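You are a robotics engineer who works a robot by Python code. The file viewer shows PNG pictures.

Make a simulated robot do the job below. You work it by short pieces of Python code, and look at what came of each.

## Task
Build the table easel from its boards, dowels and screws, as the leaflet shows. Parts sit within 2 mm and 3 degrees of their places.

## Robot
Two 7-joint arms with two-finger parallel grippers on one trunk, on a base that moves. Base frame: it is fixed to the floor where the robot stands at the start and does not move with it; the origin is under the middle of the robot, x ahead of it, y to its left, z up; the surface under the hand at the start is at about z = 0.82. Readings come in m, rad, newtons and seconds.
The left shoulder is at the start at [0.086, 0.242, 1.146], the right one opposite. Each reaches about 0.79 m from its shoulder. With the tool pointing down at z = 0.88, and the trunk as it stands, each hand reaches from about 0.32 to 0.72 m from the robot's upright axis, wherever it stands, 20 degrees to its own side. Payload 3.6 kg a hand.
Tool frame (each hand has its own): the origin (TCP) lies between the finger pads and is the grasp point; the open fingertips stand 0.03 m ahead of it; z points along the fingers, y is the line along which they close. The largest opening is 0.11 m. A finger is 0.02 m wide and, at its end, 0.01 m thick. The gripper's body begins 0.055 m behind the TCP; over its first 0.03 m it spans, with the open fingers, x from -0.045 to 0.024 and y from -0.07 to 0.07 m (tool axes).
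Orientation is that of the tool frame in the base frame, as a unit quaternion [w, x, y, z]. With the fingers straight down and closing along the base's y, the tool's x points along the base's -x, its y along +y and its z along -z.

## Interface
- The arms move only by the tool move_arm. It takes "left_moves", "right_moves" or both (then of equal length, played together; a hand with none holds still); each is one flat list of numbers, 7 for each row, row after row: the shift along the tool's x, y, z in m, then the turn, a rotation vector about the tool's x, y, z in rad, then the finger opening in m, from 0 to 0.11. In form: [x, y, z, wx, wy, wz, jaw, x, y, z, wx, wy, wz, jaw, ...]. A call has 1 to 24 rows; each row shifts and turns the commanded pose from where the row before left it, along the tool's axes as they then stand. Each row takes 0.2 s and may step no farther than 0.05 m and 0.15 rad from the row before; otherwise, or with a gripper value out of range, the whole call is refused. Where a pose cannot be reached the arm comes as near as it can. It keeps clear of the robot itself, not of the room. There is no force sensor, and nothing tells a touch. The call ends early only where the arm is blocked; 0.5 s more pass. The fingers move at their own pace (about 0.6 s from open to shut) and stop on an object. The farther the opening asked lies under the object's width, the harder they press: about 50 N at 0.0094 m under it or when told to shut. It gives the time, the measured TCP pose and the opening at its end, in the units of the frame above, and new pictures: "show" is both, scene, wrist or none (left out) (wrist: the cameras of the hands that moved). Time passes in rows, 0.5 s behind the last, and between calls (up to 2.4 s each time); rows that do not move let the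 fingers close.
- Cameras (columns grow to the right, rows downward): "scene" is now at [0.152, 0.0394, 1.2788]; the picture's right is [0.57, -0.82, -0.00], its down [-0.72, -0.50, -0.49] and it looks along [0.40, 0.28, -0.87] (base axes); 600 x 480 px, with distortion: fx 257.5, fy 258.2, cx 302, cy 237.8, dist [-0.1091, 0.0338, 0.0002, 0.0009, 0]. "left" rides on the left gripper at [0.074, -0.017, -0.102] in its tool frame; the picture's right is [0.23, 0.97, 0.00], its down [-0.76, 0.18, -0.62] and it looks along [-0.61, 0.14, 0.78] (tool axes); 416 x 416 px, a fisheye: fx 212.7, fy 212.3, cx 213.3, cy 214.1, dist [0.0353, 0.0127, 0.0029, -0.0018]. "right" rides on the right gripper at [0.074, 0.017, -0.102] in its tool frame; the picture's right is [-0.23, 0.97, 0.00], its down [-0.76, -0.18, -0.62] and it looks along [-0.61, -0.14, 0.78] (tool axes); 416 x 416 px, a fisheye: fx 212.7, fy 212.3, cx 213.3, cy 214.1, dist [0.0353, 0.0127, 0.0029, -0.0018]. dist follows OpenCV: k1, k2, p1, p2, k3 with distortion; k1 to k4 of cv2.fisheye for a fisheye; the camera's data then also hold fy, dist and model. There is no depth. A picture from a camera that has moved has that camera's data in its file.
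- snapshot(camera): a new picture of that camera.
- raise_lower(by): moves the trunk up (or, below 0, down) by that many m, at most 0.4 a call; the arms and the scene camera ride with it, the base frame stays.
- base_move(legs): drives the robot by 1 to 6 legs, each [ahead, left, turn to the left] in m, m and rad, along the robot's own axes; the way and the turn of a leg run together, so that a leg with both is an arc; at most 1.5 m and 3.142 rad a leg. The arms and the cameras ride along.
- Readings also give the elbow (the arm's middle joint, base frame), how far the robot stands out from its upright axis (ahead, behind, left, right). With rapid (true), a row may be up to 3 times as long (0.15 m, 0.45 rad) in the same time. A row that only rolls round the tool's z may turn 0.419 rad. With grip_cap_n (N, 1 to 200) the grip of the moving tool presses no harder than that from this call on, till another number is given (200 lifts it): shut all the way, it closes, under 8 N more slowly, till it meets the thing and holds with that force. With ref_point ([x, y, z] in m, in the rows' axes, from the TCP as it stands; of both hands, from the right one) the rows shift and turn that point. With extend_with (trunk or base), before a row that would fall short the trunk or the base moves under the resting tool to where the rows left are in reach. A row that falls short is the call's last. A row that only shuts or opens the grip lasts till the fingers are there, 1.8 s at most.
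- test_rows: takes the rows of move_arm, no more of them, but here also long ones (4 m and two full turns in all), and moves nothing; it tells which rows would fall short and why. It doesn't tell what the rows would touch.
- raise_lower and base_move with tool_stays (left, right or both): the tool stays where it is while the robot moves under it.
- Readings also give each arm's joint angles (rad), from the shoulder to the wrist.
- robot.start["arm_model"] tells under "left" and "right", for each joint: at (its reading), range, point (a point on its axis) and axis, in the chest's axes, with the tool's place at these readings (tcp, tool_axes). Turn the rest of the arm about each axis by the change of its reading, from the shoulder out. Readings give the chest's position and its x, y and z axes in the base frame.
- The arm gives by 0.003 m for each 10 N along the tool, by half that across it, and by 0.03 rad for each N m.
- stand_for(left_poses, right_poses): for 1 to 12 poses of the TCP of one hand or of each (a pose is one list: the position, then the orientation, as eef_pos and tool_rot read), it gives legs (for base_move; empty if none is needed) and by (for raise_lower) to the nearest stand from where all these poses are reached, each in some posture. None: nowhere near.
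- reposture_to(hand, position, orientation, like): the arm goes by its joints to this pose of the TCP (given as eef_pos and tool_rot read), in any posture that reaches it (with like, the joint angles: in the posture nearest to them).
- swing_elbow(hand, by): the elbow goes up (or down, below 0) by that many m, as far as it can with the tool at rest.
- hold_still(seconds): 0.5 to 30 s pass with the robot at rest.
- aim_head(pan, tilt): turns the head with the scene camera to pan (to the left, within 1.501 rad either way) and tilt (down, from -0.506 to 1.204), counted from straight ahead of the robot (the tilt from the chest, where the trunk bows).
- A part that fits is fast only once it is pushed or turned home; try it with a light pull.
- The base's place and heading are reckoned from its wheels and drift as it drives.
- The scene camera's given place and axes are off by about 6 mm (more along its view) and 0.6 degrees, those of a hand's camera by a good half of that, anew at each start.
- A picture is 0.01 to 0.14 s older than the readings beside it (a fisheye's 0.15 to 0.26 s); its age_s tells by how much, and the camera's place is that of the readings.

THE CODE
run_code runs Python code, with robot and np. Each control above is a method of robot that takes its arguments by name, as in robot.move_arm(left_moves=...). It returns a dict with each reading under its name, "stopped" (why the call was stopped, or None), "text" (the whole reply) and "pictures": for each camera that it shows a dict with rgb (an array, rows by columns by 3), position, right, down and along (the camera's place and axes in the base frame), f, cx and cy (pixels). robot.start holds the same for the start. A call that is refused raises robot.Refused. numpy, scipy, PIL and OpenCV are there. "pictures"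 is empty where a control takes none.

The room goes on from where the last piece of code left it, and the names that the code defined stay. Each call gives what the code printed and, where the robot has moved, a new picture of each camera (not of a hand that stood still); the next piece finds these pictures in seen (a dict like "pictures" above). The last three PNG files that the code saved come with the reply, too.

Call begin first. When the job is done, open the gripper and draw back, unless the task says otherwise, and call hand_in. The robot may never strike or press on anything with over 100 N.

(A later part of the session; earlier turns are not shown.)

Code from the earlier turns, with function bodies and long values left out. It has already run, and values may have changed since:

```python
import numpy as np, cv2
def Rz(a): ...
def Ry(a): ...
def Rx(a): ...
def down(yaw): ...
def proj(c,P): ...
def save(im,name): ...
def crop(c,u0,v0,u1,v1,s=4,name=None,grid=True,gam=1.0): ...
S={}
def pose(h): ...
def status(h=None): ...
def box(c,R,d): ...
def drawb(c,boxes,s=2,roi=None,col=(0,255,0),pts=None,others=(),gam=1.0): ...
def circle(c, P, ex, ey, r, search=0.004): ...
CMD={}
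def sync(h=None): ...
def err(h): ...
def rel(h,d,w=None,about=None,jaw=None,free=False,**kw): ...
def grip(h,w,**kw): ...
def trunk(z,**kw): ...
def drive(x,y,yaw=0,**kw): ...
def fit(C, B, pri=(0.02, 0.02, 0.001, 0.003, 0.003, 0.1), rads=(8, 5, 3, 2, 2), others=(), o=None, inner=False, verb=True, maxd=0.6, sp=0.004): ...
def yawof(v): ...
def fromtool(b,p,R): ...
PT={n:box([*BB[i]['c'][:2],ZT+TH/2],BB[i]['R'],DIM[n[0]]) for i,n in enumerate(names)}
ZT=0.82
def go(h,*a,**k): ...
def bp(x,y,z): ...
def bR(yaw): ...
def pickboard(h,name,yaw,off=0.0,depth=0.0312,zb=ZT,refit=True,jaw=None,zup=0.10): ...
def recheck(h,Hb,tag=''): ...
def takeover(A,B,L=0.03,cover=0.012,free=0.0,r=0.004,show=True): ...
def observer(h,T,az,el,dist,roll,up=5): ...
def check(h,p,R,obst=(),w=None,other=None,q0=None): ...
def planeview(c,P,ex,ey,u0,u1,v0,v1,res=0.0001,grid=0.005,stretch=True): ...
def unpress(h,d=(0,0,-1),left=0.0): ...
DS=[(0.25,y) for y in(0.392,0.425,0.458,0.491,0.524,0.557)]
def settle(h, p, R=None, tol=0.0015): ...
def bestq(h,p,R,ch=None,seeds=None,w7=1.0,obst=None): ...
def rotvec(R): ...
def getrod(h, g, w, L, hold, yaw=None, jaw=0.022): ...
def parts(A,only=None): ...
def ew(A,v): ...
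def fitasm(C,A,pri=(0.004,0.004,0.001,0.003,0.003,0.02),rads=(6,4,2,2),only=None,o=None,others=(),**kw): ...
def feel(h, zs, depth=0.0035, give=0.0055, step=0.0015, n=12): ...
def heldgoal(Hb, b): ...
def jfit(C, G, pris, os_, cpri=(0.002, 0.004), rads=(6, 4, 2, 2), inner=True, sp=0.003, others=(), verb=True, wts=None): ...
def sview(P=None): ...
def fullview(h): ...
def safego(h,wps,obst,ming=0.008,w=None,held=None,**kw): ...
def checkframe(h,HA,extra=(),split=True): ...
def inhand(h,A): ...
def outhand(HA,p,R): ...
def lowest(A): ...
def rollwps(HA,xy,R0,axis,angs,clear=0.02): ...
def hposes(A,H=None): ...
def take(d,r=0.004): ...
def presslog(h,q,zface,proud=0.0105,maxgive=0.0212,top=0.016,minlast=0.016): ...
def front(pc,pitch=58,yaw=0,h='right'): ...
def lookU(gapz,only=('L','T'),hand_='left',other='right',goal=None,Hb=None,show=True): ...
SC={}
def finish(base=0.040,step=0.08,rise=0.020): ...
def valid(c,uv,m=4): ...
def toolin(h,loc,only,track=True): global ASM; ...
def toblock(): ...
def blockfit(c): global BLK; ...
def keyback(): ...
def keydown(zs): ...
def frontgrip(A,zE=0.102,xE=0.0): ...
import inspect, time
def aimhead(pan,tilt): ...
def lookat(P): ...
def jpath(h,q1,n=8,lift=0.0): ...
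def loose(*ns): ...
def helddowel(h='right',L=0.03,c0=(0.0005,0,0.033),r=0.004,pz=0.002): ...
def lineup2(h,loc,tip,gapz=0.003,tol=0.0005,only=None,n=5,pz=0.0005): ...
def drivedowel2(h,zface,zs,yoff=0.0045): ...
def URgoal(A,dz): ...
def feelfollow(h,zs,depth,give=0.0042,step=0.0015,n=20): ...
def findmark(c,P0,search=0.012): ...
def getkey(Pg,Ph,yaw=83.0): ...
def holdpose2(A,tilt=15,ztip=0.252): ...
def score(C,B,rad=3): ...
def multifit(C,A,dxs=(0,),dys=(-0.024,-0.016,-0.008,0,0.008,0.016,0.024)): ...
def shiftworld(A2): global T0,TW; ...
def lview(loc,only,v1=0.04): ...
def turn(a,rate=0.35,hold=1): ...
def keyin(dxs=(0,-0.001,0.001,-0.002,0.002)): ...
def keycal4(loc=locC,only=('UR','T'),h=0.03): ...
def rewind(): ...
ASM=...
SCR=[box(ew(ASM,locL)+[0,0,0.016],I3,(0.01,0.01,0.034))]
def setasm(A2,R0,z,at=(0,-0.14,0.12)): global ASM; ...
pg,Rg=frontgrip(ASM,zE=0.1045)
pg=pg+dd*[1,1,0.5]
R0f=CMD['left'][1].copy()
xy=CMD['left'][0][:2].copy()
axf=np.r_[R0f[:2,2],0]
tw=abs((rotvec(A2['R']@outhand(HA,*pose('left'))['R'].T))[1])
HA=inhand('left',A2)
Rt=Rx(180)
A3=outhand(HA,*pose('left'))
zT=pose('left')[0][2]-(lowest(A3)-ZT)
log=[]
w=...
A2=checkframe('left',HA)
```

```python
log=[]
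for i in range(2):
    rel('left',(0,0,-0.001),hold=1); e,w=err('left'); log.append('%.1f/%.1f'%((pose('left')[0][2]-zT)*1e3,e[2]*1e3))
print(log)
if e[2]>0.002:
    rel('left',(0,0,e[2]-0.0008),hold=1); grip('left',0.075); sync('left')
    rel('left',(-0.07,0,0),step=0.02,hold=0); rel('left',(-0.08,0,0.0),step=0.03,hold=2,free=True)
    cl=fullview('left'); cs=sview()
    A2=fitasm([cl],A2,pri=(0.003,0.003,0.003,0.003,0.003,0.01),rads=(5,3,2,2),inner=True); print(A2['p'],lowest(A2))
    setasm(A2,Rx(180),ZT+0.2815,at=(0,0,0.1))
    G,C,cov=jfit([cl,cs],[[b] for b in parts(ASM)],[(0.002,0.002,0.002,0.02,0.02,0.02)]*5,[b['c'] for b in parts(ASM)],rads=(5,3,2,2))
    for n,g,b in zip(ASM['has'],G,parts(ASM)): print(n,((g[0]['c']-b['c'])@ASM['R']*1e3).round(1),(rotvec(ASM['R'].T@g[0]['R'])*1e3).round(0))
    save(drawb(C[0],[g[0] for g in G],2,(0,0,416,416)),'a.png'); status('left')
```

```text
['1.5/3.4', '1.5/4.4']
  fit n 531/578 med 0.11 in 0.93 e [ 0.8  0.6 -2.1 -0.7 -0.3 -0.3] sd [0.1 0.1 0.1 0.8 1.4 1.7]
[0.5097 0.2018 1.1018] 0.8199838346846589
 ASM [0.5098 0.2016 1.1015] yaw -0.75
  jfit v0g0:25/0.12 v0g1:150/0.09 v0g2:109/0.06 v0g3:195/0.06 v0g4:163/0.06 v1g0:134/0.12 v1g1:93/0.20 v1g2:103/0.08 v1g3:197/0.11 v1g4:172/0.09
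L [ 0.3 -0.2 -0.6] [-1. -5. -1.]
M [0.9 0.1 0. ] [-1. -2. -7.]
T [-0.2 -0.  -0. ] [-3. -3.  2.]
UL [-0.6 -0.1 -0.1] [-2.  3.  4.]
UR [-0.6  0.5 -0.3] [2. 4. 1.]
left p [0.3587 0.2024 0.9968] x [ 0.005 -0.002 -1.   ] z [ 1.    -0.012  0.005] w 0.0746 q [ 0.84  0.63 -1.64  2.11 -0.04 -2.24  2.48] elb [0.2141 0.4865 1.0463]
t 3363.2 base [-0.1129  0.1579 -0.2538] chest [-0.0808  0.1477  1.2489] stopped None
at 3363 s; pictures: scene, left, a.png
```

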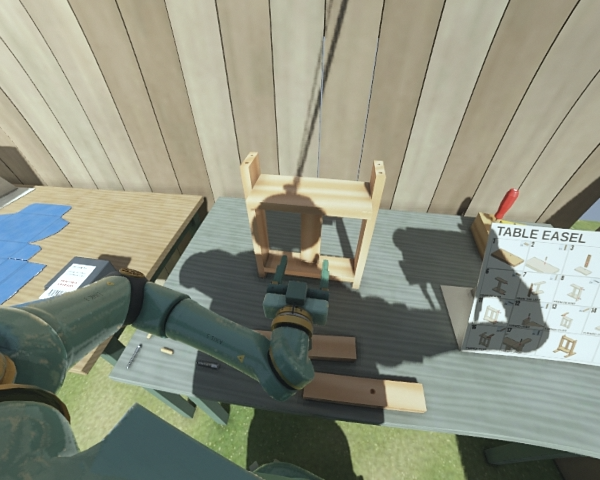

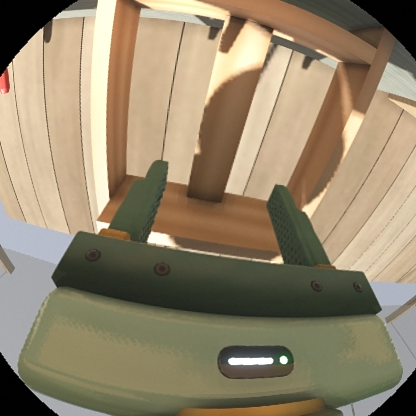

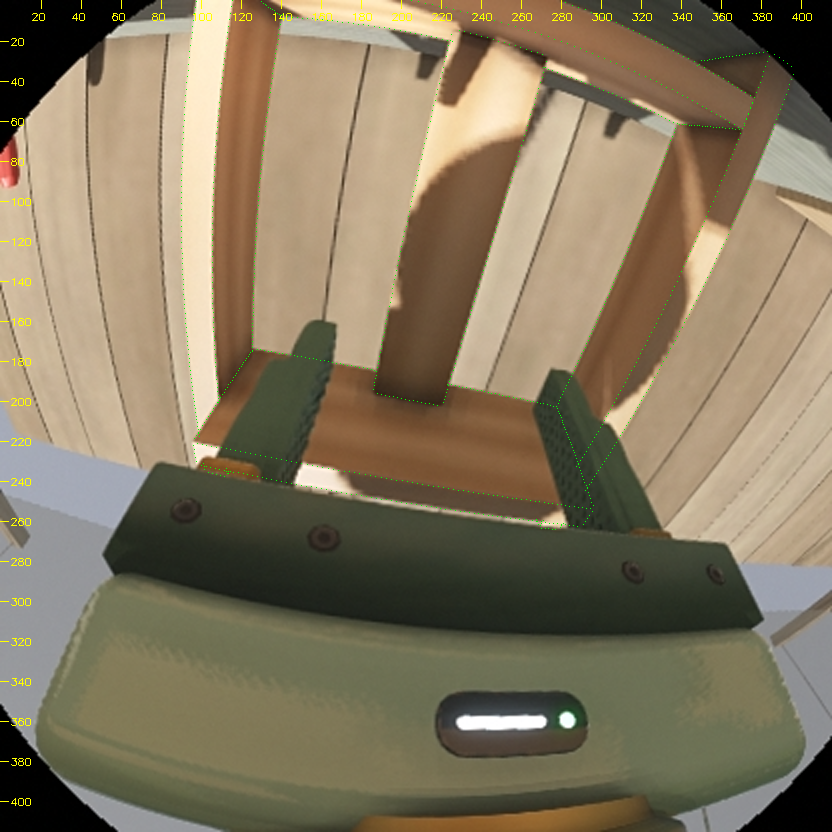

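```python
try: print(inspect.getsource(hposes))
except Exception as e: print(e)
OB=parts(ASM)+loose()
safego('left',[((0.33,0.26,1.0),Rz(-8)@Ry(-55)@down(0),0.022),((0.28,0.33,1.02),down(-10))],OB,ming=0.015,w=0.05)
trunk(1.47)
go('right',[(bp(0.36,-0.28,1.36),bR(30))])
drive(0,0.22,10); status()
cs=sview((0.45,0.2,0.95)); save(drawb(cs,parts(ASM)+loose(),2,(100,100,500,460),gam=0.8),'b.png')
```

```text
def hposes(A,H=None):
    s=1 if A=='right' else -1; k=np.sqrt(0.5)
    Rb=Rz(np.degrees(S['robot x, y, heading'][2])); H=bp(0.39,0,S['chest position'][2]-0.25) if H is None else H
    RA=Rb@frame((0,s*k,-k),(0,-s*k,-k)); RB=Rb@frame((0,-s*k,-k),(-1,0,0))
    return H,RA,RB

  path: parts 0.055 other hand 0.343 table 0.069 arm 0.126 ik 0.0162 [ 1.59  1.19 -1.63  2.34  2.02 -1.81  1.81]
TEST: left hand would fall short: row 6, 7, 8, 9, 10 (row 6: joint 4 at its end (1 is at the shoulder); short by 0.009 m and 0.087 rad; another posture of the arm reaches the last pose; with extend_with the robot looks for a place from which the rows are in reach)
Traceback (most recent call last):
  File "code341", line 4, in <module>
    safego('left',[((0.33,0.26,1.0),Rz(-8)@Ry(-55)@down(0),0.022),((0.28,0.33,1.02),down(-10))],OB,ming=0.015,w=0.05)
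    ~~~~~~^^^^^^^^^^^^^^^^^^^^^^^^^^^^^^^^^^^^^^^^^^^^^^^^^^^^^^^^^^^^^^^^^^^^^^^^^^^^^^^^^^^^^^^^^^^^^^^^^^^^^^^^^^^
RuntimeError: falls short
at 3363 s; pictures: scene
```

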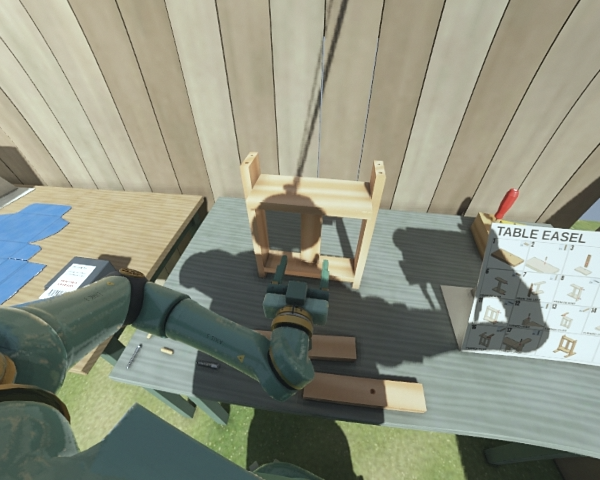

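```python
trunk(1.42,tool_stays='left'); status('left')
safego('left',[((0.335,0.26,1.0),Rz(-8)@Ry(-55)@down(0),0.022),((0.28,0.33,1.05),down(-10)),((0.27,0.35,1.15),down(-10))],OB,ming=0.015,w=0.05)
trunk(1.47)
go('right',[(bp(0.36,-0.28,1.36),bR(30))])
drive(0,0.22,10); status()
cs=sview((0.45,0.2,0.95)); save(drawb(cs,parts(ASM)+loose(),2,(100,100,500,460),gam=0.8),'b.png')
```

```text
left p [0.3573 0.2012 0.9961] x [ 0.004 -0.001 -1.   ] z [ 1.    -0.014  0.004] w 0.0746 q [ 0.68  0.39 -1.81  1.38 -0.19 -1.99  2.84] elb [0.1667 0.4285 1.1776]
t 3366.2 base [-0.1129  0.1579 -0.2538] chest [-0.1083  0.1557  1.4183] stopped None
  path: parts 0.054 other hand 0.420 table 0.068 arm 0.130 ik 0.0000 [ 1.62  1.18 -1.9   2.26  1.86 -1.59  1.65]
left p [0.2705 0.5532 1.1996] x [-0.97  -0.245 -0.006] z [ 0.006  0.002 -1.   ] w 0.0217 q [ 1.3   1.19 -1.55  2.25  1.86 -1.74  1.68] elb [0.0671 0.7577 1.4301]
right p [0.4007 0.0048 1.358 ] x [-0.769 -0.639 -0.001] z [-0.     0.002 -1.   ] w 0.0222 q [ 1.7   1.09 -1.44  2.1   2.5  -2.17  1.26] elb [ 0.2701 -0.249   1.4971]
t 3376.0 base [-0.0006  0.2202  0.1692] chest [0.001  0.2192 1.4716] stopped None
at 3377 s; pictures: scene, right, left, b.png
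```

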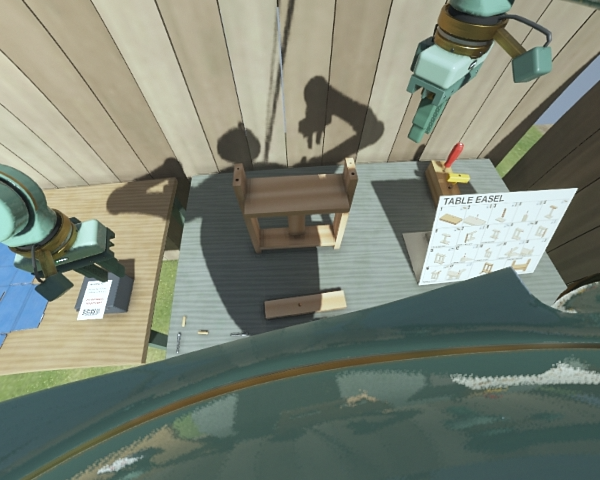

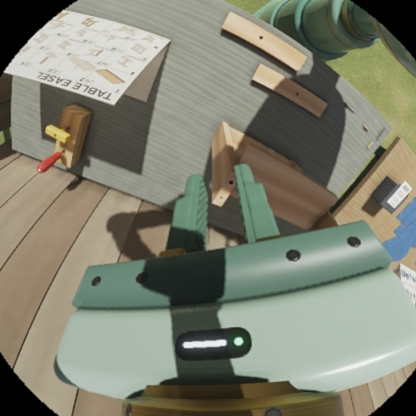

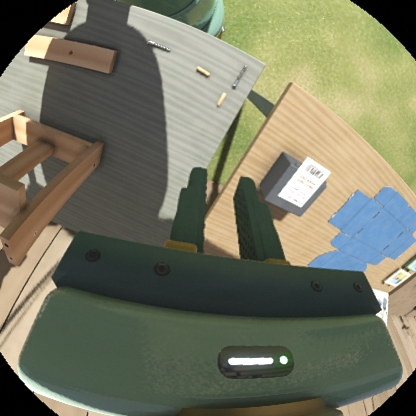

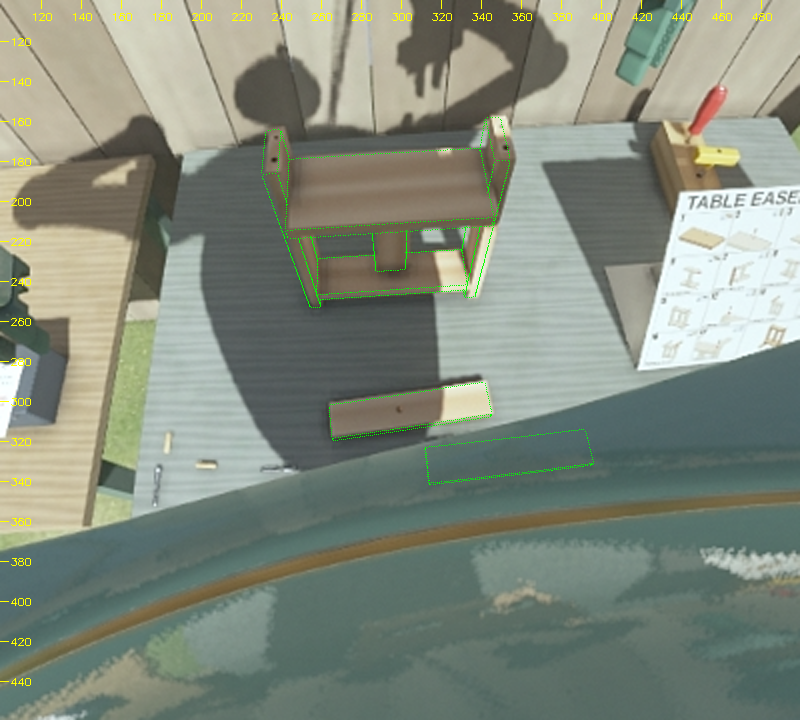

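```python
ZE=-0.0615
Pe=ew(ASM,(-0.0109,0.131,ZE)); print(Pe)
safego('right',[(Pe+[-0.005,0.012,0.085],down(35))],parts(ASM),hold=2)
cr=fullview('right'); A2=multifit([cr],ASM,dxs=(-0.005,0.005),dys=(-0.005,0.005)); shiftworld(A2)
cr=toolin('right',(-0.0109,0.131,ZE),['UL','L'],track=False); print(SC['dev']*1e3)
save(planeview(cr,Pe,ASM['R'][:,0],-ASM['R'][:,1],-0.04,0.04,-0.015,0.015),'a.png'); save(drawb(cr,parts(ASM),2,(0,0,416,416)),'b.png')
for xe,r_ in ((-0.028,0.004),(0.0061,0.0025)):
    P2,sc,im=circle(cr,ew(ASM,(xe,0.131,ZE)),(1,0,0),(0,1,0),r_,0.004); print(((P2-ASM['p'])@ASM['R']*1e3).round(1),sc)
```

```text
[0.4972 0.0707 1.163 ]
  path: parts 0.055 other hand 0.390 table 0.398 arm 0.224 ik 0.0000 [ 1.4   0.74 -1.43  1.68  2.08 -1.96  1.13]
  multifit 0.84(0,-2) 0.84(0,-2) 0.84(0,-2) 0.84(0,-2)
  world moved [-0.   2.4] turn 3.0
[-0.0073  0.515  -0.017 ]
[-28.3 131.  -61.5] 0.5552223324775696
[  5.8 131.2 -61.5] 0.39539796113967896
at 3379 s; pictures: scene, right, a.png, b.png
```

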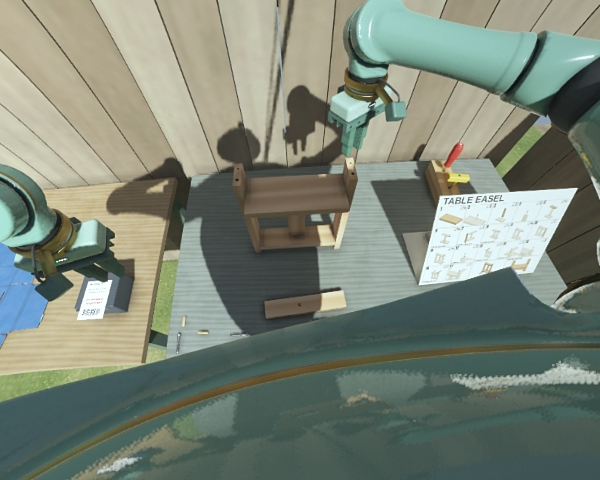

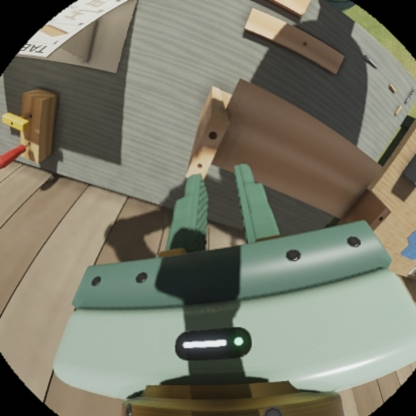

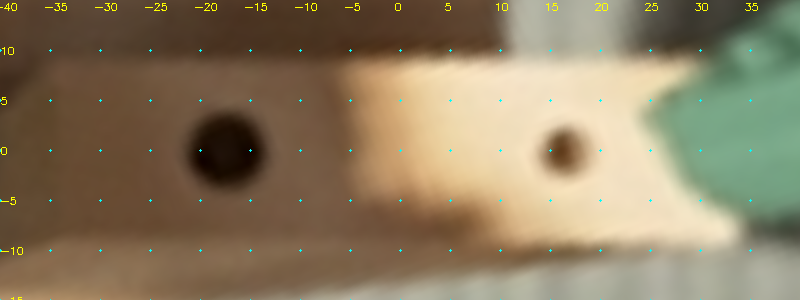

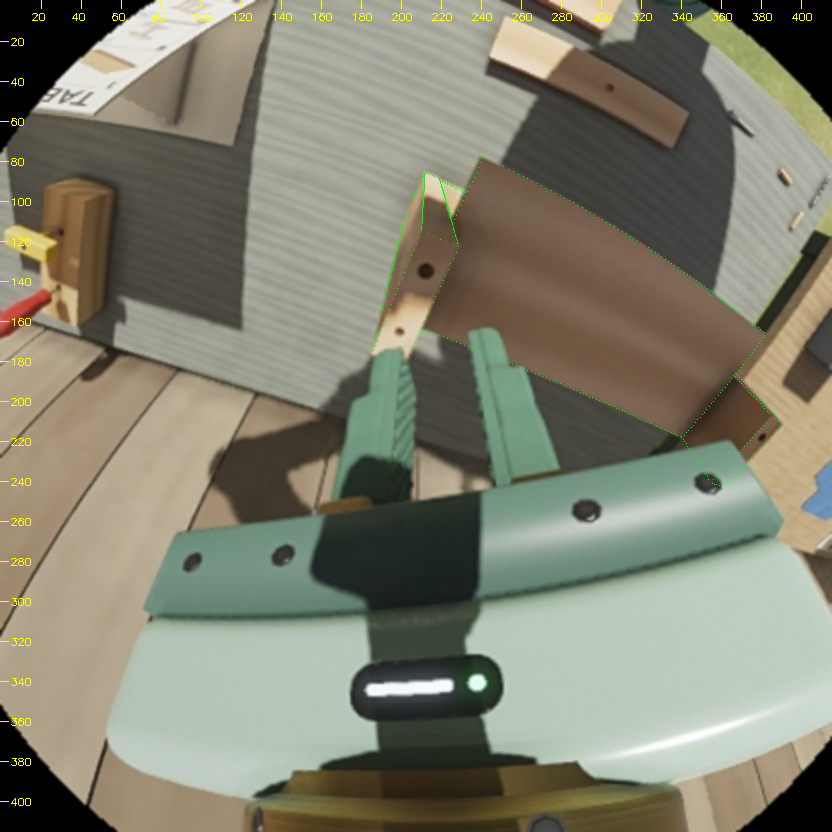

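```python
safego('right',[((0.43,0.08,1.33),down(35),0.024)],parts(ASM))
trunk(1.45)
safego('left',[((0.27,0.54,1.03),down(0))],parts(ASM)+loose())
im=getrod('left',DS[5],0,0.03,-0.015); save(im,'rod.png')
rel('left',(0,0,0.06),free=True); trunk(1.53)
def tohandover(stand=0.075):
    H,RA,RB=hposes('left'); obst=parts(ASM)+SCR
    safego('right',[(H-RB[:,2]*(stand+0.065),RB,0.024)],obst,step=0.035)
    p=CMD['left'][0]; safego('left',[((0.30,0.53,H[2]-0.05),None),(H-RA[:,2]*0.0265,RA)],obst,step=0.03,hold=2)
    go('right',[(H-RB[:,2]*stand,RB)],step=0.025,hold=3)
def leftaway():
    p,R=CMD['left']; pm,Rm_=observer('left',np.array([0.46,0.385,1.14]),-88,30,0.17,0,0); dz=S['chest position'][2]-1.45
    safego('left',[(p-R[:,2]*0.07+[0,0,0.03],R),((0.36,0.50,1.2+dz),Rm_),((0.29,0.49,1.12+dz),down(0),0.022)],parts(ASM)+loose(),step=0.035)
SCR=[]
tohandover(); d,im=takeover('left','right'); save(im,'a.png')
pA,RA=pose('left'); pB,RB=pose('right'); print('by readings',((pA+RA@np.array([-0.015,0,0.0265])-pB)@RB*1e3).round(1))
```

```text
path: parts 0.069 other hand 0.379 table 0.412 arm 0.238 ik 0.0000 [ 1.64  0.84 -1.48  1.96  2.35 -2.06  1.38]
  path: parts 0.192 other hand 0.375 table 0.180 arm 0.235 ik 0.0000 [ 0.88  1.01 -1.51  1.99  1.42 -1.47  1.32]
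 rod [0.2564 0.561  0.824 ] -0.5 0.25
  cyl n 50 med 0.47 c [254.8 560.8 824.1] a [ 1.    -0.002  0.   ]
 picked; off by [-0.2  0.3  0.6] width 0.0061
  path: parts 0.192 other hand 0.326 table 0.520 arm 0.301 ik 0.0000 [ 1.53  0.93 -1.57  2.02  2.24 -1.02  1.2 ]
  path: parts 0.125 other hand 0.090 table 0.198 arm 0.175 ik 0.0000 [ 0.81  0.54 -0.92  1.92  1.8  -1.46 -0.09]
  cyl n 43 med 0.09 c [ 3.1  4.6 57. ] a [-0.     0.006  1.   ]
 shift [ 3.1  4.5 24. ]
by readings [ 1.2  2.7 57.7]
at 3398 s; pictures: scene, right, left, rod.png, a.png
```

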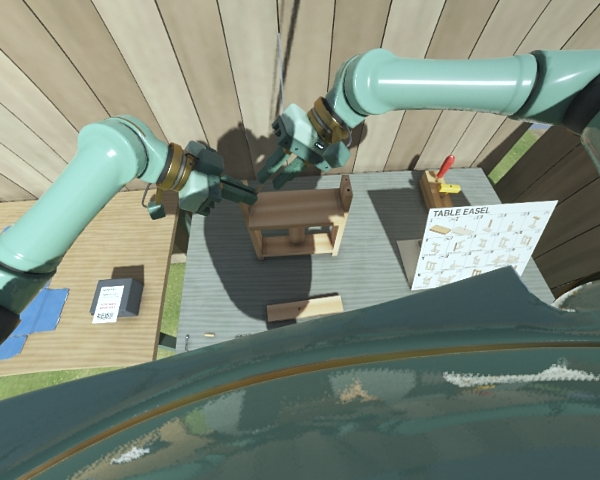

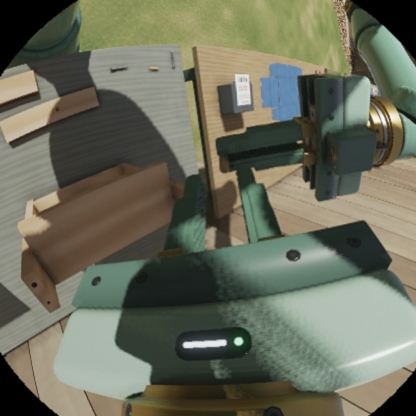

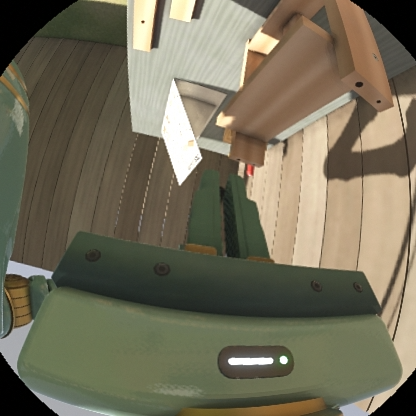

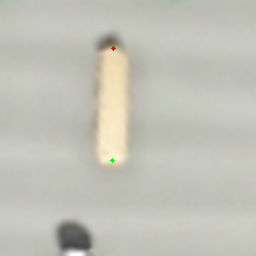

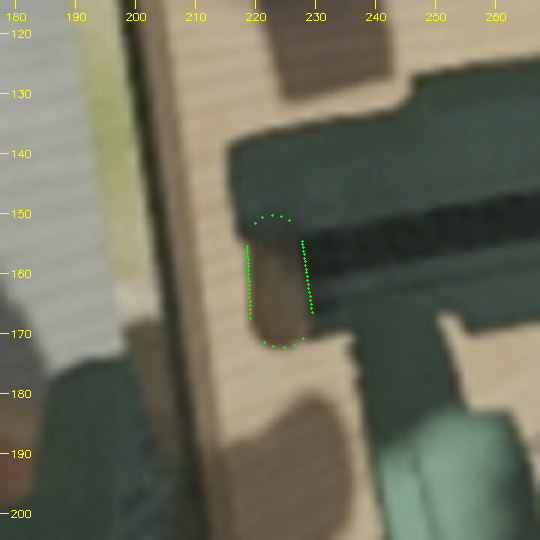

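```python
take(d); leftaway()
loc=(-0.0283,0.131,ZE); P=ew(ASM,loc); Rr=down(35); zface=1.163
safego('right',[((0.43,0.20,1.31),Rr),((P[0],P[1]-0.03,1.28),Rr)],parts(ASM),step=0.03,hold=2)
tip,da,im=helddowel(); print(tip); save(im,'a.png')
safego('right',[(P+[0,0,0.047+0.02],Rr)],parts(ASM),step=0.03,hold=2)
tip=np.array([0.5*(tip[0]+0.0005),0,0.5*(tip[2]+0.048)])
d,A2,c=lineup2('right',loc,tip,gapz=0.004,only=['UL','L'])
save(crop(c,180,130,260,220,8,gam=0.6),'b.png'); status('right')
```

```text
taken 0.0063
  path: parts 0.184 other hand 0.046 table 0.355 arm 0.190 ik 0.0000 [ 0.81  0.88 -1.16  2.12  1.73 -2.    1.61]
  path: parts 0.087 other hand 0.162 table 0.430 arm 0.220 ik 0.0000 [ 1.68  0.85 -1.91  1.76  2.05 -1.55  0.91]
  cyl n 12 med 0.21 c [ 0.3 -0.1 31.7] a [ 0.011 -0.     1.   ]
[ 0.0004 -0.0001  0.0467]
  path: parts 0.037 other hand 0.323 table 0.380 arm 0.207 ik 0.0000 [ 1.59  0.74 -1.94  1.7   1.95 -1.44  0.93]
  hole from tip [ -1.6   0.5 -20.3] z -0.1
  hole from tip [-0.2  0.  -4. ] z -0.1
right p [0.4771 0.0717 1.2139] x [-0.818 -0.575 -0.002] z [ 0.002  0.    -1.   ] w 0.0063 q [ 1.55  0.73 -1.94  1.68  1.91 -1.41  0.92] elb [ 0.3391 -0.1597  1.5101]
t 3413.6 base [-0.0007  0.2211  0.1702] chest [0.0008 0.2198 1.5269] stopped None
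at 3414 s; pictures: scene, right, left, a.png, b.png
```

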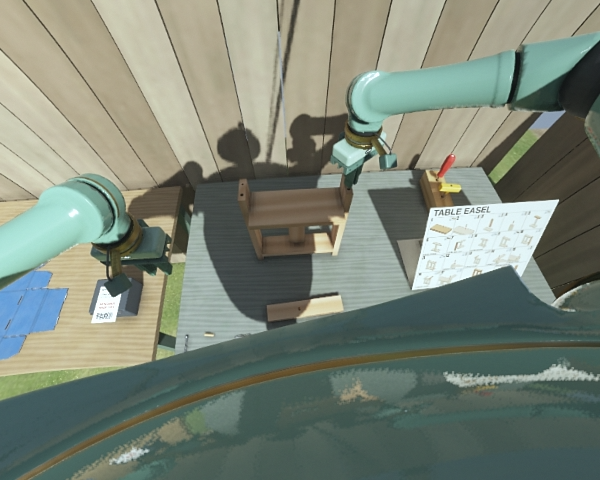

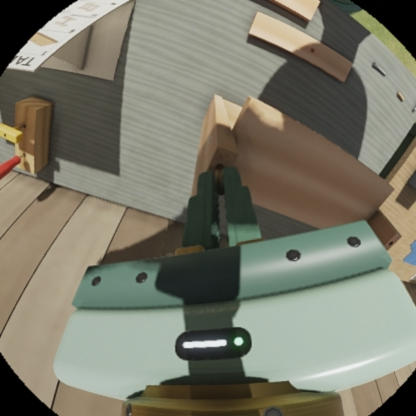

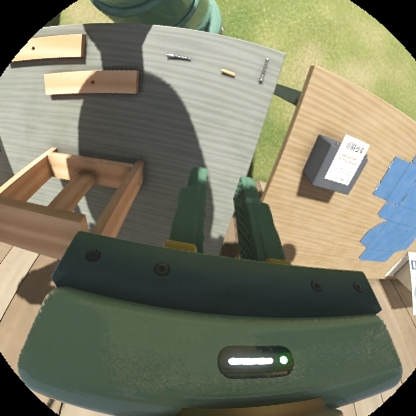

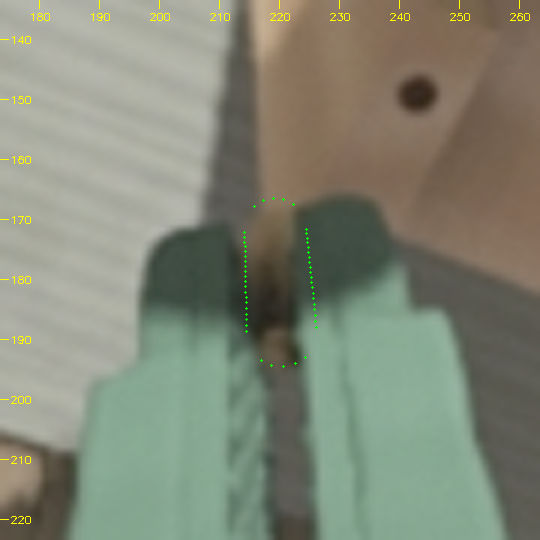

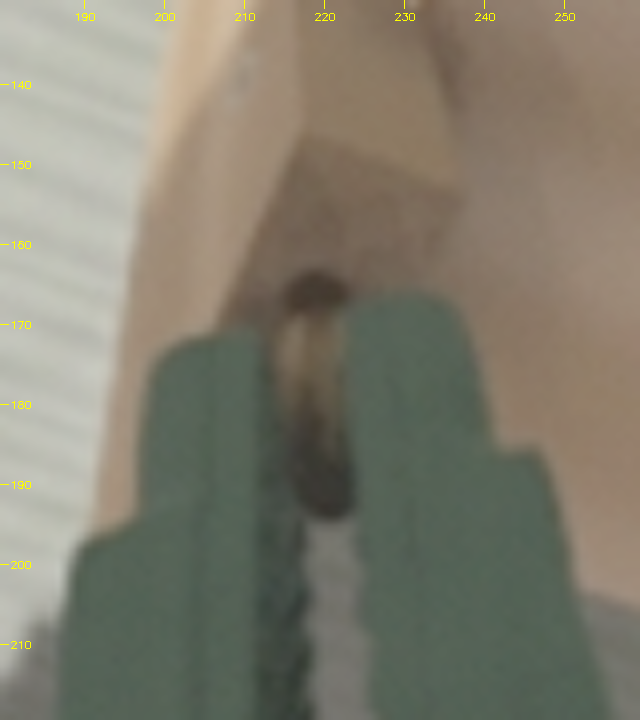

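```python
rel('right',CMD['right'][1][:,0]*0.0009,hold=2)
zs=zface+tip[2]
ok=feel('right',zs); print(ok,err('right'))
if ok:
    qF=drivedowel2('right',zface,zs)
    presslog('right',qF,zface,top=0.014,minlast=0.0195)
    cr=fullview('right'); cs=sview(P)
    A2=fitasm([cr],ASM,pri=(0.003,0.003,0.0005,0.004,0.004,0.01),rads=(6,4,2,2),inner=True); print(A2['p'],yawof(A2['R'][:,0]))
    u,v=proj(cs,P)[0].astype(int); save(crop(cs,u-40,v-40,u+40,v+40,8,gam=0.7),'a.png')
```

```text
depth/give -2.5/0.6 -1.7/1.3 -0.1/1.2 2.5/0.1 3.7/0.4
True (array([-0.0006,  0.0006,  0.0004]), array([-0.001 , -0.0014,  0.0071]))
  (z,give) -4.6/2.0 -6.8/2.3 -6.3/5.3 -9.4/4.7 -9.7/6.9 lat [-0.1 -0.8]
  proud/give 21.5/-0.5 21.0/2.0 20.9/4.9 19.8/6.8 19.2/9.2 16.5/9.5 14.7/10.7 13.5/12.5 13.5/14.0 12.4/14.4 12.0/15.5 11.4/16.4 10.3/16.8 lat [-1.3  1.5] [ -2. -12.   3.] w 0.0002 end 10.3
STOPPED stopped in row 2 (right hand): the arm was blocked; the commanded pose is now the measured one
  proud/give 10.8/-0.2 10.7/2.7 10.7/5.7 10.6/8.6 10.5/11.5 10.5/14.5 10.4/15.9 9.6/16.6 8.4/16.9 8.2/18.2 lat [0. 0.] [0. 0. 0.] w 0.0041 end 8.7
  fit n 421/452 med 0.23 in 0.83 e [ 0.5  0.9 -0.2 -3.4  1.5  1.7] sd [0.2 0.1 0.5 1.1 1.7 1.4]
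[0.5105 0.203  1.1013] -0.6538417604297745
at 3442 s; pictures: scene, right, a.png
```

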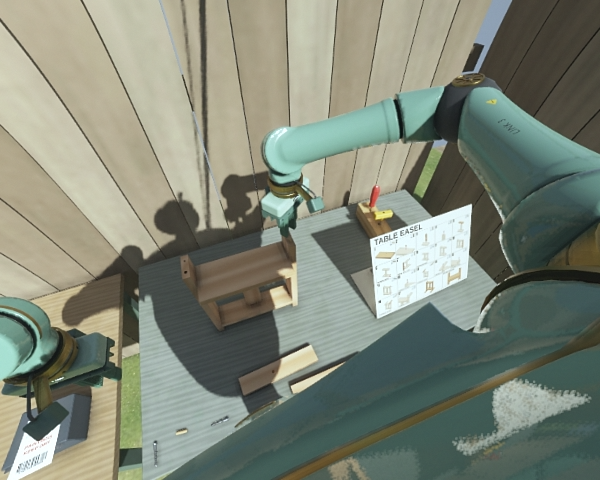

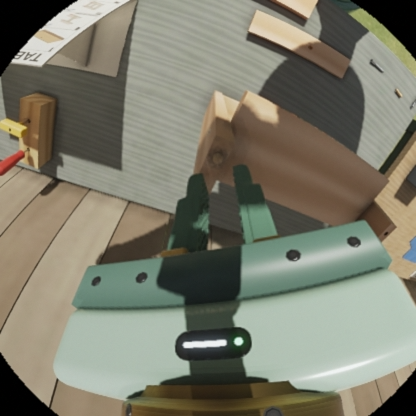

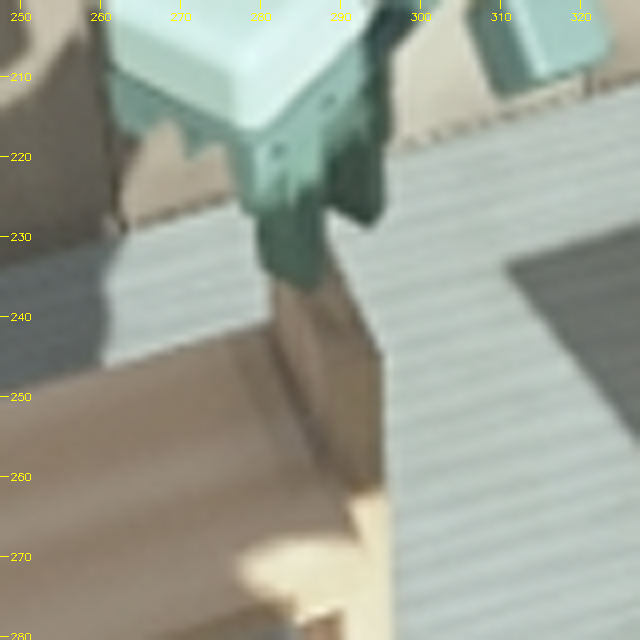

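```python
grip('right',0.0)
def probe(h,q,z0,give=0.005):
    go(h,[((q[0],q[1],z0+0.03+0.004),None)],step=0.015,hold=2,test=False); zs_=[]
    for i in range(10):
        rel(h,(0,0,-0.0017),hold=1); e=err(h)[0][2]; zs_.append(pose(h)[0][2]-0.03)
        if e>give: break
    unpress(h); rel(h,(0,0,0.016),hold=0,free=True); print('  probe',((np.array(zs_)-z0)*1e3).round(1)); return zs_[-1]
Pd=ew(ASM,loc)
z1=probe('right',qF,zface+0.010)
go('right',[((qF[0]+0.032,qF[1],zface+0.05),down(35))],hold=1)
z2=probe('right',ew(ASM,(0.004,0.131,ZE)),zface); print((z1-z2)*1e3)
```

```text
probe [ 0.2 -0.2 -0.6 -0.6 -0.7 -0.8]
  probe [ 1.6 -0.7 -0.5 -0.5 -0.5 -0.6]
9.800000000000031
at 3455 s; pictures: scene, right
```

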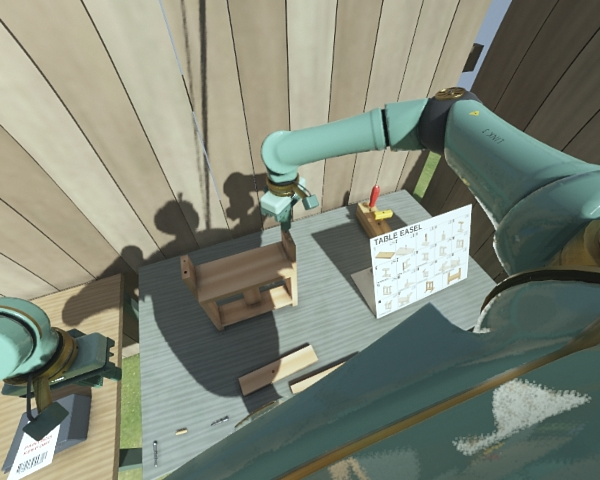

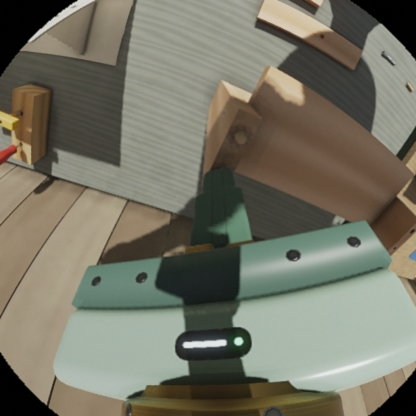

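```python
rel('right',(0,0,0.05),free=True)
setasm(A2,Rx(180),ZT+0.2813,at=(0,0.131,ZE))
b=PT['F1']; OB=parts(ASM)+loose()
print(check('right',b['c']+[0,-0.017,0.022],down(93),OB,0.078,other=((0.29,0.49,1.12),down(0))))
safego('right',[((0.36,0.05,1.27),down(60),0.078)],OB)
trunk(1.42)
safego('right',[((0.29,0.15,1.10),down(90)),((b['c'][0],b['c'][1]-0.017,0.97),down(93))],OB,hold=2); status()
c=fullview('right'); b=fit(c,b,pri=(0.005,0.005,0.001,0.003,0.003,0.05),rads=(10,6,3,2,2),inner=True); PT['F1']=b; print(b)
Pc=b['c']+b['R']@[-0.017,0,0.009]; P2,sc,im=circle(c,Pc,b['R'][:,0],b['R'][:,1],0.005,0.005); print(((P2-b['c'])@b['R']*1e3).round(1),sc)
save(drawb(c,[b],2,(0,0,416,416)),'a.png')
```

```text
ASM [0.5106 0.2032 1.1013] yaw -0.65
 right q [ 0.67  0.11 -2.06  0.89  1.13 -0.79  0.09] err 0.0000 other hand 0.230 table 0.001 leaflet 0.227 arm 0.260 parts 0.008 arm 0.100
[ 0.6671  0.1104 -2.06    0.8878  1.1341 -0.79    0.0897]
  path: parts 0.066 other hand 0.310 table 0.409 arm 0.236 ik 0.0000 [ 1.63  0.99 -1.9   2.24  1.89 -1.59  0.87]
  path: parts 0.036 other hand 0.211 table 0.120 arm 0.096 ik 0.0000 [ 1.04  0.49 -1.89  1.95  1.31 -1.51  0.65]
left p [0.2895 0.4896 1.0893] x [-1.     0.004 -0.002] z [ 0.002  0.002 -1.   ] w 0.0221 q [ 1.02  0.93 -1.4   2.15  1.69 -1.82  1.6 ] elb [0.1188 0.7201 1.3121]
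right p [0.2735 0.1744 0.9694] x [ 0.054 -0.999 -0.002] z [-0.004  0.002 -1.   ] w 0.0779 q [ 1.04  0.49 -1.9   1.96  1.31 -1.51  0.65] elb [ 0.3243 -0.0908  1.2618]
t 3462.1 base [-0.0007  0.2211  0.1702] chest [0.0055 0.221  1.4221] stopped None
  fit n 122/122 med 0.06 in 1.00 e [ 4.3  4.5  0.9 -0.3 -0.2 -4.3] sd [0.1 0.2 0.7 2.9 3.  1.6]
{'c': array([0.2801, 0.1948, 0.8299]), 'R': array([[ 0.06  ,  0.9982, -0.0002],
       [-0.9982,  0.06  ,  0.0003],
       [ 0.0003,  0.0002,  1.    ]]), 'd': array([0.24 , 0.05 , 0.018])}
[-15.6   0.    9. ] 0.18071916699409485
at 3462 s; pictures: scene, right, left, a.png
```

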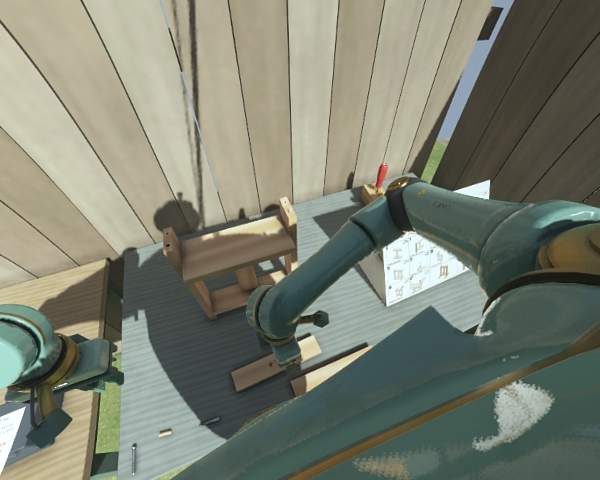

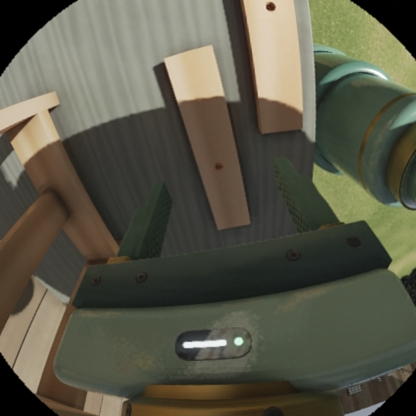

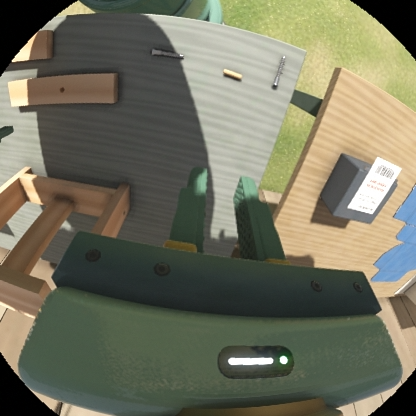

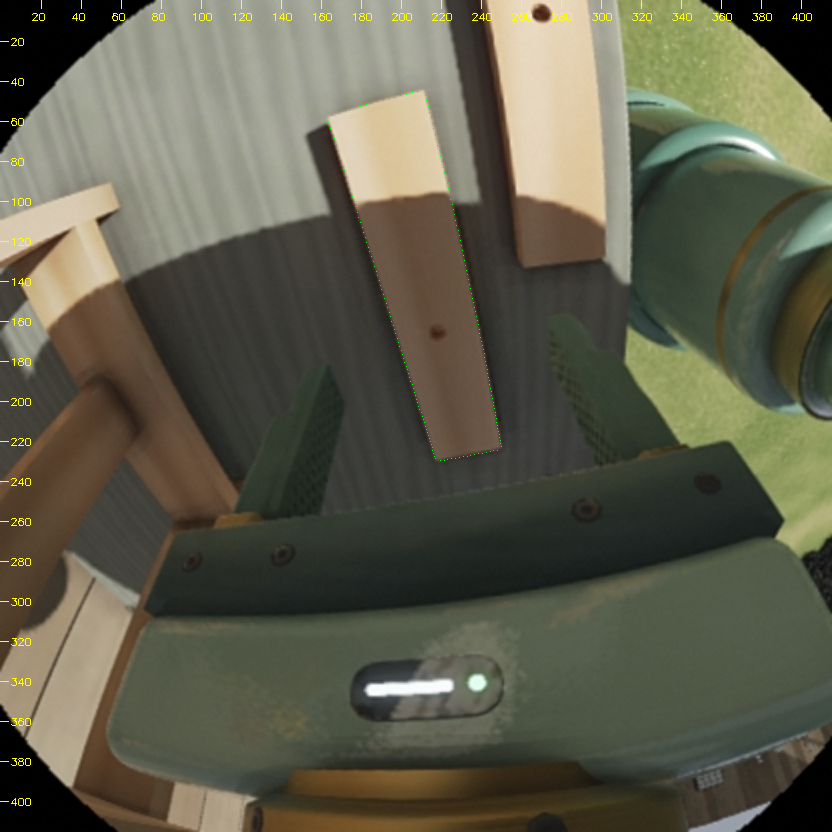

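```python
go('right',[((b['c'][0],b['c'][1]-0.012,0.915),down(93.4))],step=0.02,hold=2)
c=fullview('right'); b2=fit(c,b,pri=(0.002,0.002,0.001,0.003,0.003,0.02),rads=(4,2,2),inner=True)
Pc=b2['c']+b2['R']@[0,0,0.009]
save(planeview(c,Pc,-b2['R'][:,0],-b2['R'][:,1],-0.04,0.04,-0.028,0.028,0.0001),'a.png')
for r_ in (0.0035,0.004,0.0045,0.005,0.0055):
    P2,sc,im=circle(c,b2['c']+b2['R']@[-0.017,0,0.009],b2['R'][:,0],b2['R'][:,1],r_,0.004); print(r_,((P2-b2['c'])@b2['R']*1e3).round(1),round(sc,2))
```

```text
fit n 102/102 med 0.05 in 1.00 e [-0.  -0.2 -0.2 -0.   0.  -2.4] sd [0.1 0.2 0.5 2.9 3.  1.5]
0.0035 [-15.6   0.2   9. ] 0.21
0.004 [-15.8   0.5   9. ] 0.22
0.0045 [-15.8   0.4   9. ] 0.21
0.005 [-15.9   0.2   9. ] 0.19
0.0055 [-16.    0.1   9. ] 0.16
at 3463 s; pictures: scene, right, a.png
```

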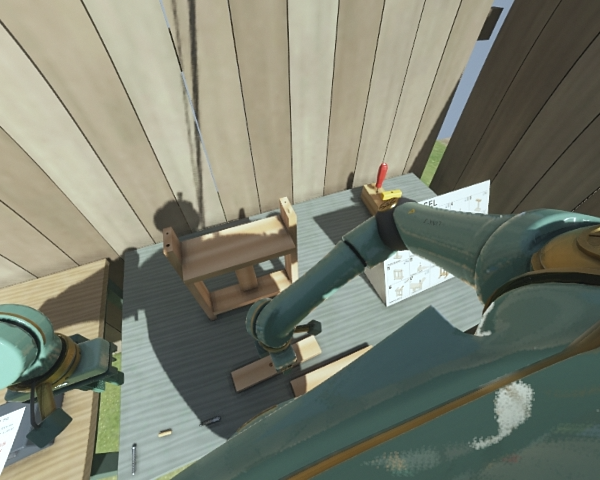

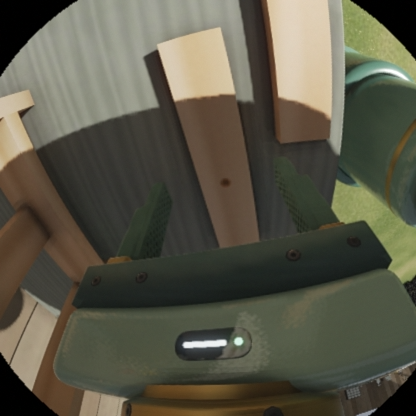

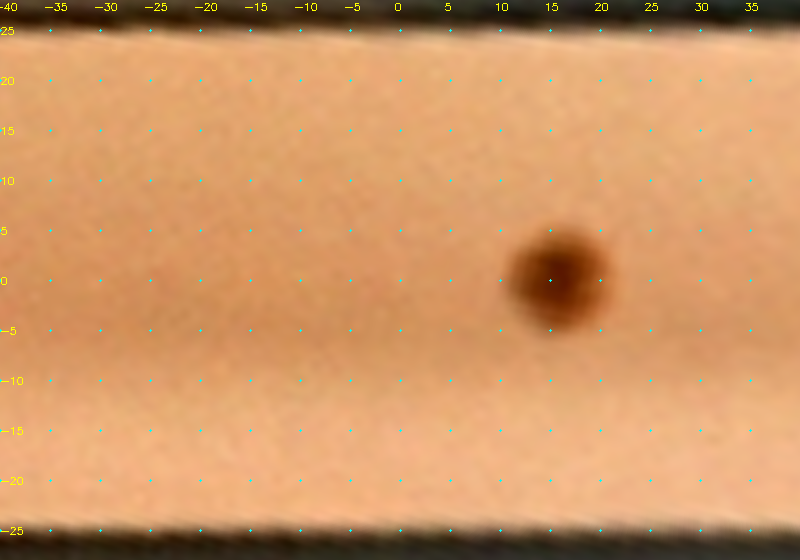

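```python
PT['F1']=box(np.r_[b2['c'][:2],0.829],Rz(yawof(b2['R'][:,0])),b2['d'])
HbF=pickboard('right','F1',93.4,off=0.018,jaw=0.066,zup=0.055)
rel('right',(0,0,0.015),step=0.006,hold=2); HbF=recheck('right',HbF,'lifted')
LOOSE=['F2']
RF=np.array([[-1,0,0],[0,1,0],[0,0,-1]],float).T   # foot axes in easel axes: local x to the front, local z outward
def Fgoal(A,dz,side=1,xc=-0.0102): return box(ew(A,(xc,0.131*side,ZE-0.009-dz)),A['R']@RF,np.array([0.24,0.05,0.018]))
pg,Rg=heldgoal(HbF,Fgoal(ASM,0.035)); print(pg,yawof(-Rg[:,0]))
OB=parts(ASM)+loose(); p=CMD['right'][0]
W=[(p+[0,0,0.06],None),((0.30,0.12,1.05),down(88)),((0.33,0.05,1.14),down(85))]
safego('right',W,OB,held=[HbF],step=0.025,ming=0.005); trunk(1.53); status('right')
W=[((0.36,0.05,1.26),down(70)),((0.43,0.06,1.255),down(30)),((pg[0],pg[1],1.25),Rg),(pg,Rg)]
safego('right',W,OB,held=[HbF],step=0.025,rstep=0.1,hold=2); HbF=recheck('right',HbF,'carried'); status()
```

```text
fit n 96/96 med 0.05 in 1.00 e [-0.3  0.2  0.4 -0.3 -0.1  3.2] sd [0.1 0.2 0.5 2.9 3.  1.6]
 at [0.2809 0.176  0.8506] grip 0.0497
 in hand [-18.2  -0.2  21.9]
 in hand lifted 0.0497 [-18.2  -0.2  22.2] turned [-2.  2.  1.]
[0.4806 0.0727 1.2289] -0.6101946690337696
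  path: parts 0.033 other hand 0.201 table 0.034 arm 0.078 ik 0.0000 [ 1.44  1.02 -1.77  2.35  1.79 -1.67  0.55]
right p [0.331  0.0504 1.2469] x [-0.083 -0.997  0.002] z [-0.006 -0.002 -1.   ] w 0.0497 q [ 1.36  1.02 -1.68  2.32  1.83 -1.73  0.54] elb [ 0.2836 -0.231   1.4841]
t 3472.4 base [-0.0007  0.2211  0.1702] chest [-0.0001  0.2196  1.5264] stopped None
  path: parts 0.035 other hand 0.242 table 0.378 arm 0.206 ik 0.0003 [ 1.44  0.76 -1.72  1.69  1.91 -1.59  1.61]
 in hand carried 0.0497 [-18.   -0.1  25.2] turned [ 1. 28. -2.]
left p [0.2909 0.491  1.1983] x [-1.     0.004 -0.002] z [ 0.002  0.002 -1.   ] w 0.0221 q [ 1.11  0.93 -1.52  2.13  1.7  -1.74  1.58] elb [0.1256 0.7229 1.4318]
right p [0.4806 0.0708 1.2316] x [-1.     0.013 -0.007] z [ 0.007  0.007 -1.   ] w 0.0497 q [ 1.44  0.78 -1.72  1.7   1.91 -1.6   1.6 ] elb [ 0.3304 -0.1706  1.4902]
t 3476.9 base [-0.0007  0.2211  0.1702] chest [-0.0002  0.2197  1.5265] stopped None
at 3477 s; pictures: scene, right, left
```

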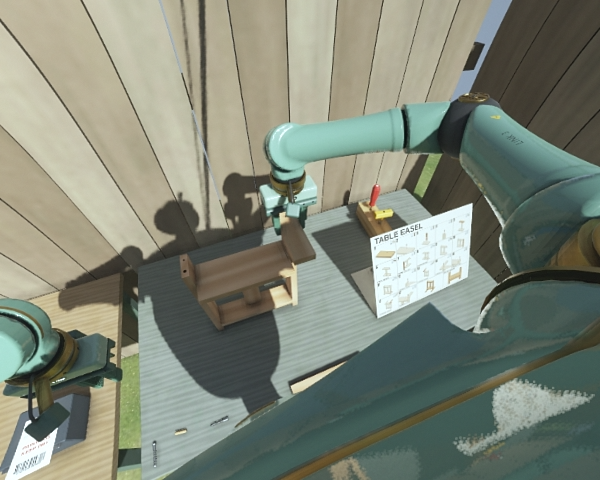

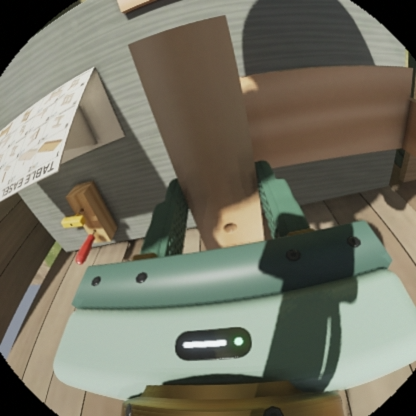

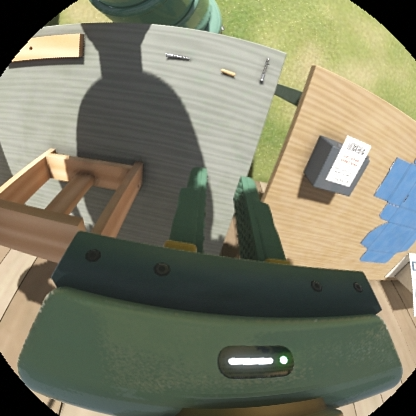

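```python
bF=fromtool(HbF,*pose('right')); OB=parts(ASM)+loose()+[bF,Fgoal(ASM,0)]
Pd=ew(ASM,loc)
for yaw in (-45,-60,-75):
  for dist in (0.20,0.23):
    pc=Pd+[0,0,-0.02]-Rz(yaw)[:,0]*dist
    p,R=front(pc,68,yaw,'left'); q=bestq('left',p,R,seeds=8); print(yaw,dist,pc.round(3))
    if q is not None: check('left',p,R,OB,0.09,q0=q)
```

```text
-45 0.2 [0.339 0.214 1.143]
 left q [ 0.87  0.16 -1.64  1.49 -0.12 -0.56  1.43] err 0.0001 other hand 0.053 table 0.286 leaflet 0.263 arm 0.433 parts -0.008 arm 0.125
-45 0.23 [0.318 0.235 1.143]
 left q [ 0.85  0.25 -1.65  1.61 -0.14 -0.61  1.45] err 0.0001 other hand 0.071 table 0.286 leaflet 0.287 arm 0.459 parts 0.001 arm 0.139
-60 0.2 [0.381 0.246 1.143]
 left q [ 0.85  0.18 -1.48  1.33  1.05 -0.21 -0.07] err 0.0001 other hand 0.048 table 0.286 leaflet 0.277 arm 0.453 parts -0.005 arm 0.080
-60 0.23 [0.366 0.272 1.143]
 left q [ 0.81  0.27 -1.45  1.45  1.   -0.23 -0.04] err 0.0002 other hand 0.063 table 0.286 leaflet 0.304 arm 0.481 parts 0.021 arm 0.090
-75 0.2 [0.429 0.266 1.143]
 left q [ 0.87  0.08 -1.33  1.02  2.24 -0.62 -1.21] err 0.0002 other hand 0.042 table 0.286 leaflet 0.289 arm 0.465 parts -0.004 arm 0.039
-75 0.23 [0.421 0.295 1.143]
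 left q [ 0.86  0.17 -1.34  1.12  2.26 -0.62 -1.21] err 0.0003 other hand 0.058 table 0.286 leaflet 0.318 arm 0.494 parts -0.002 arm 0.043
at 3477 s; pictures: none, as the robot has not moved
```

```python
pc=Pd+[0,0,-0.025]-Rz(-58)[:,0]*0.235; p,R=front(pc,68,-58,'left')
W=[((0.32,0.42,1.21),Rz(-40)@Ry(-30)@down(0),0.09),(p-R[:,2]*0.06,R),(p,R)]
safego('left',W,OB,ming=0.012,w=0.09,hold=2); status('left')
Pm=ew(ASM,(-0.0283,0.131,ZE))
def lookF(gapz,h='right',o='left',only=('UL','L'),side=1):
    return lookU(gapz,only=only,hand_=h,other=o,goal=lambda A,dz:Fgoal(A,dz,side),Hb=HbF)
d,w,A2,bF2,C2=lookF(0.035)
c=C2[0]; save(drawb(c,parts(A2)+[bF2],2,(0,0,416,416),gam=0.8),'a.png')
Pc=bF2['c']-bF2['R'][:,2]*0.009; save(planeview(c,Pc,-bF2['R'][:,0],-bF2['R'][:,1],-0.04,0.04,-0.028,0.028,0.0001),'b.png')
```

```text
path: parts 0.023 other hand 0.070 table 0.281 arm 0.096 ik 0.0000 [ 0.8   0.29 -1.47  1.48  0.7  -0.23  0.26]
left p [0.4353 0.1786 1.1676] x [-0.197  0.316 -0.928] z [ 0.495 -0.785 -0.372] w 0.0891 q [ 0.79  0.29 -1.47  1.48  0.68 -0.22  0.28] elb [0.1858 0.5588 1.3142]
t 3480.6 base [-0.0008  0.2211  0.1702] chest [0.     0.2207 1.5292] stopped None
  jfit v0g0:352/0.18 v0g1:102/0.08 v1g0:156/0.30 v1g1:61/0.05 v2g0:151/0.17 v2g1:74/0.22
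  to goal [-2.8  0.8 -0.3] turn [  1.7 -28.7   2.1] sd [0.5 0.7 0.3 5.2 2.6 3.4]
at 3481 s; pictures: scene, left, a.png, b.png
```

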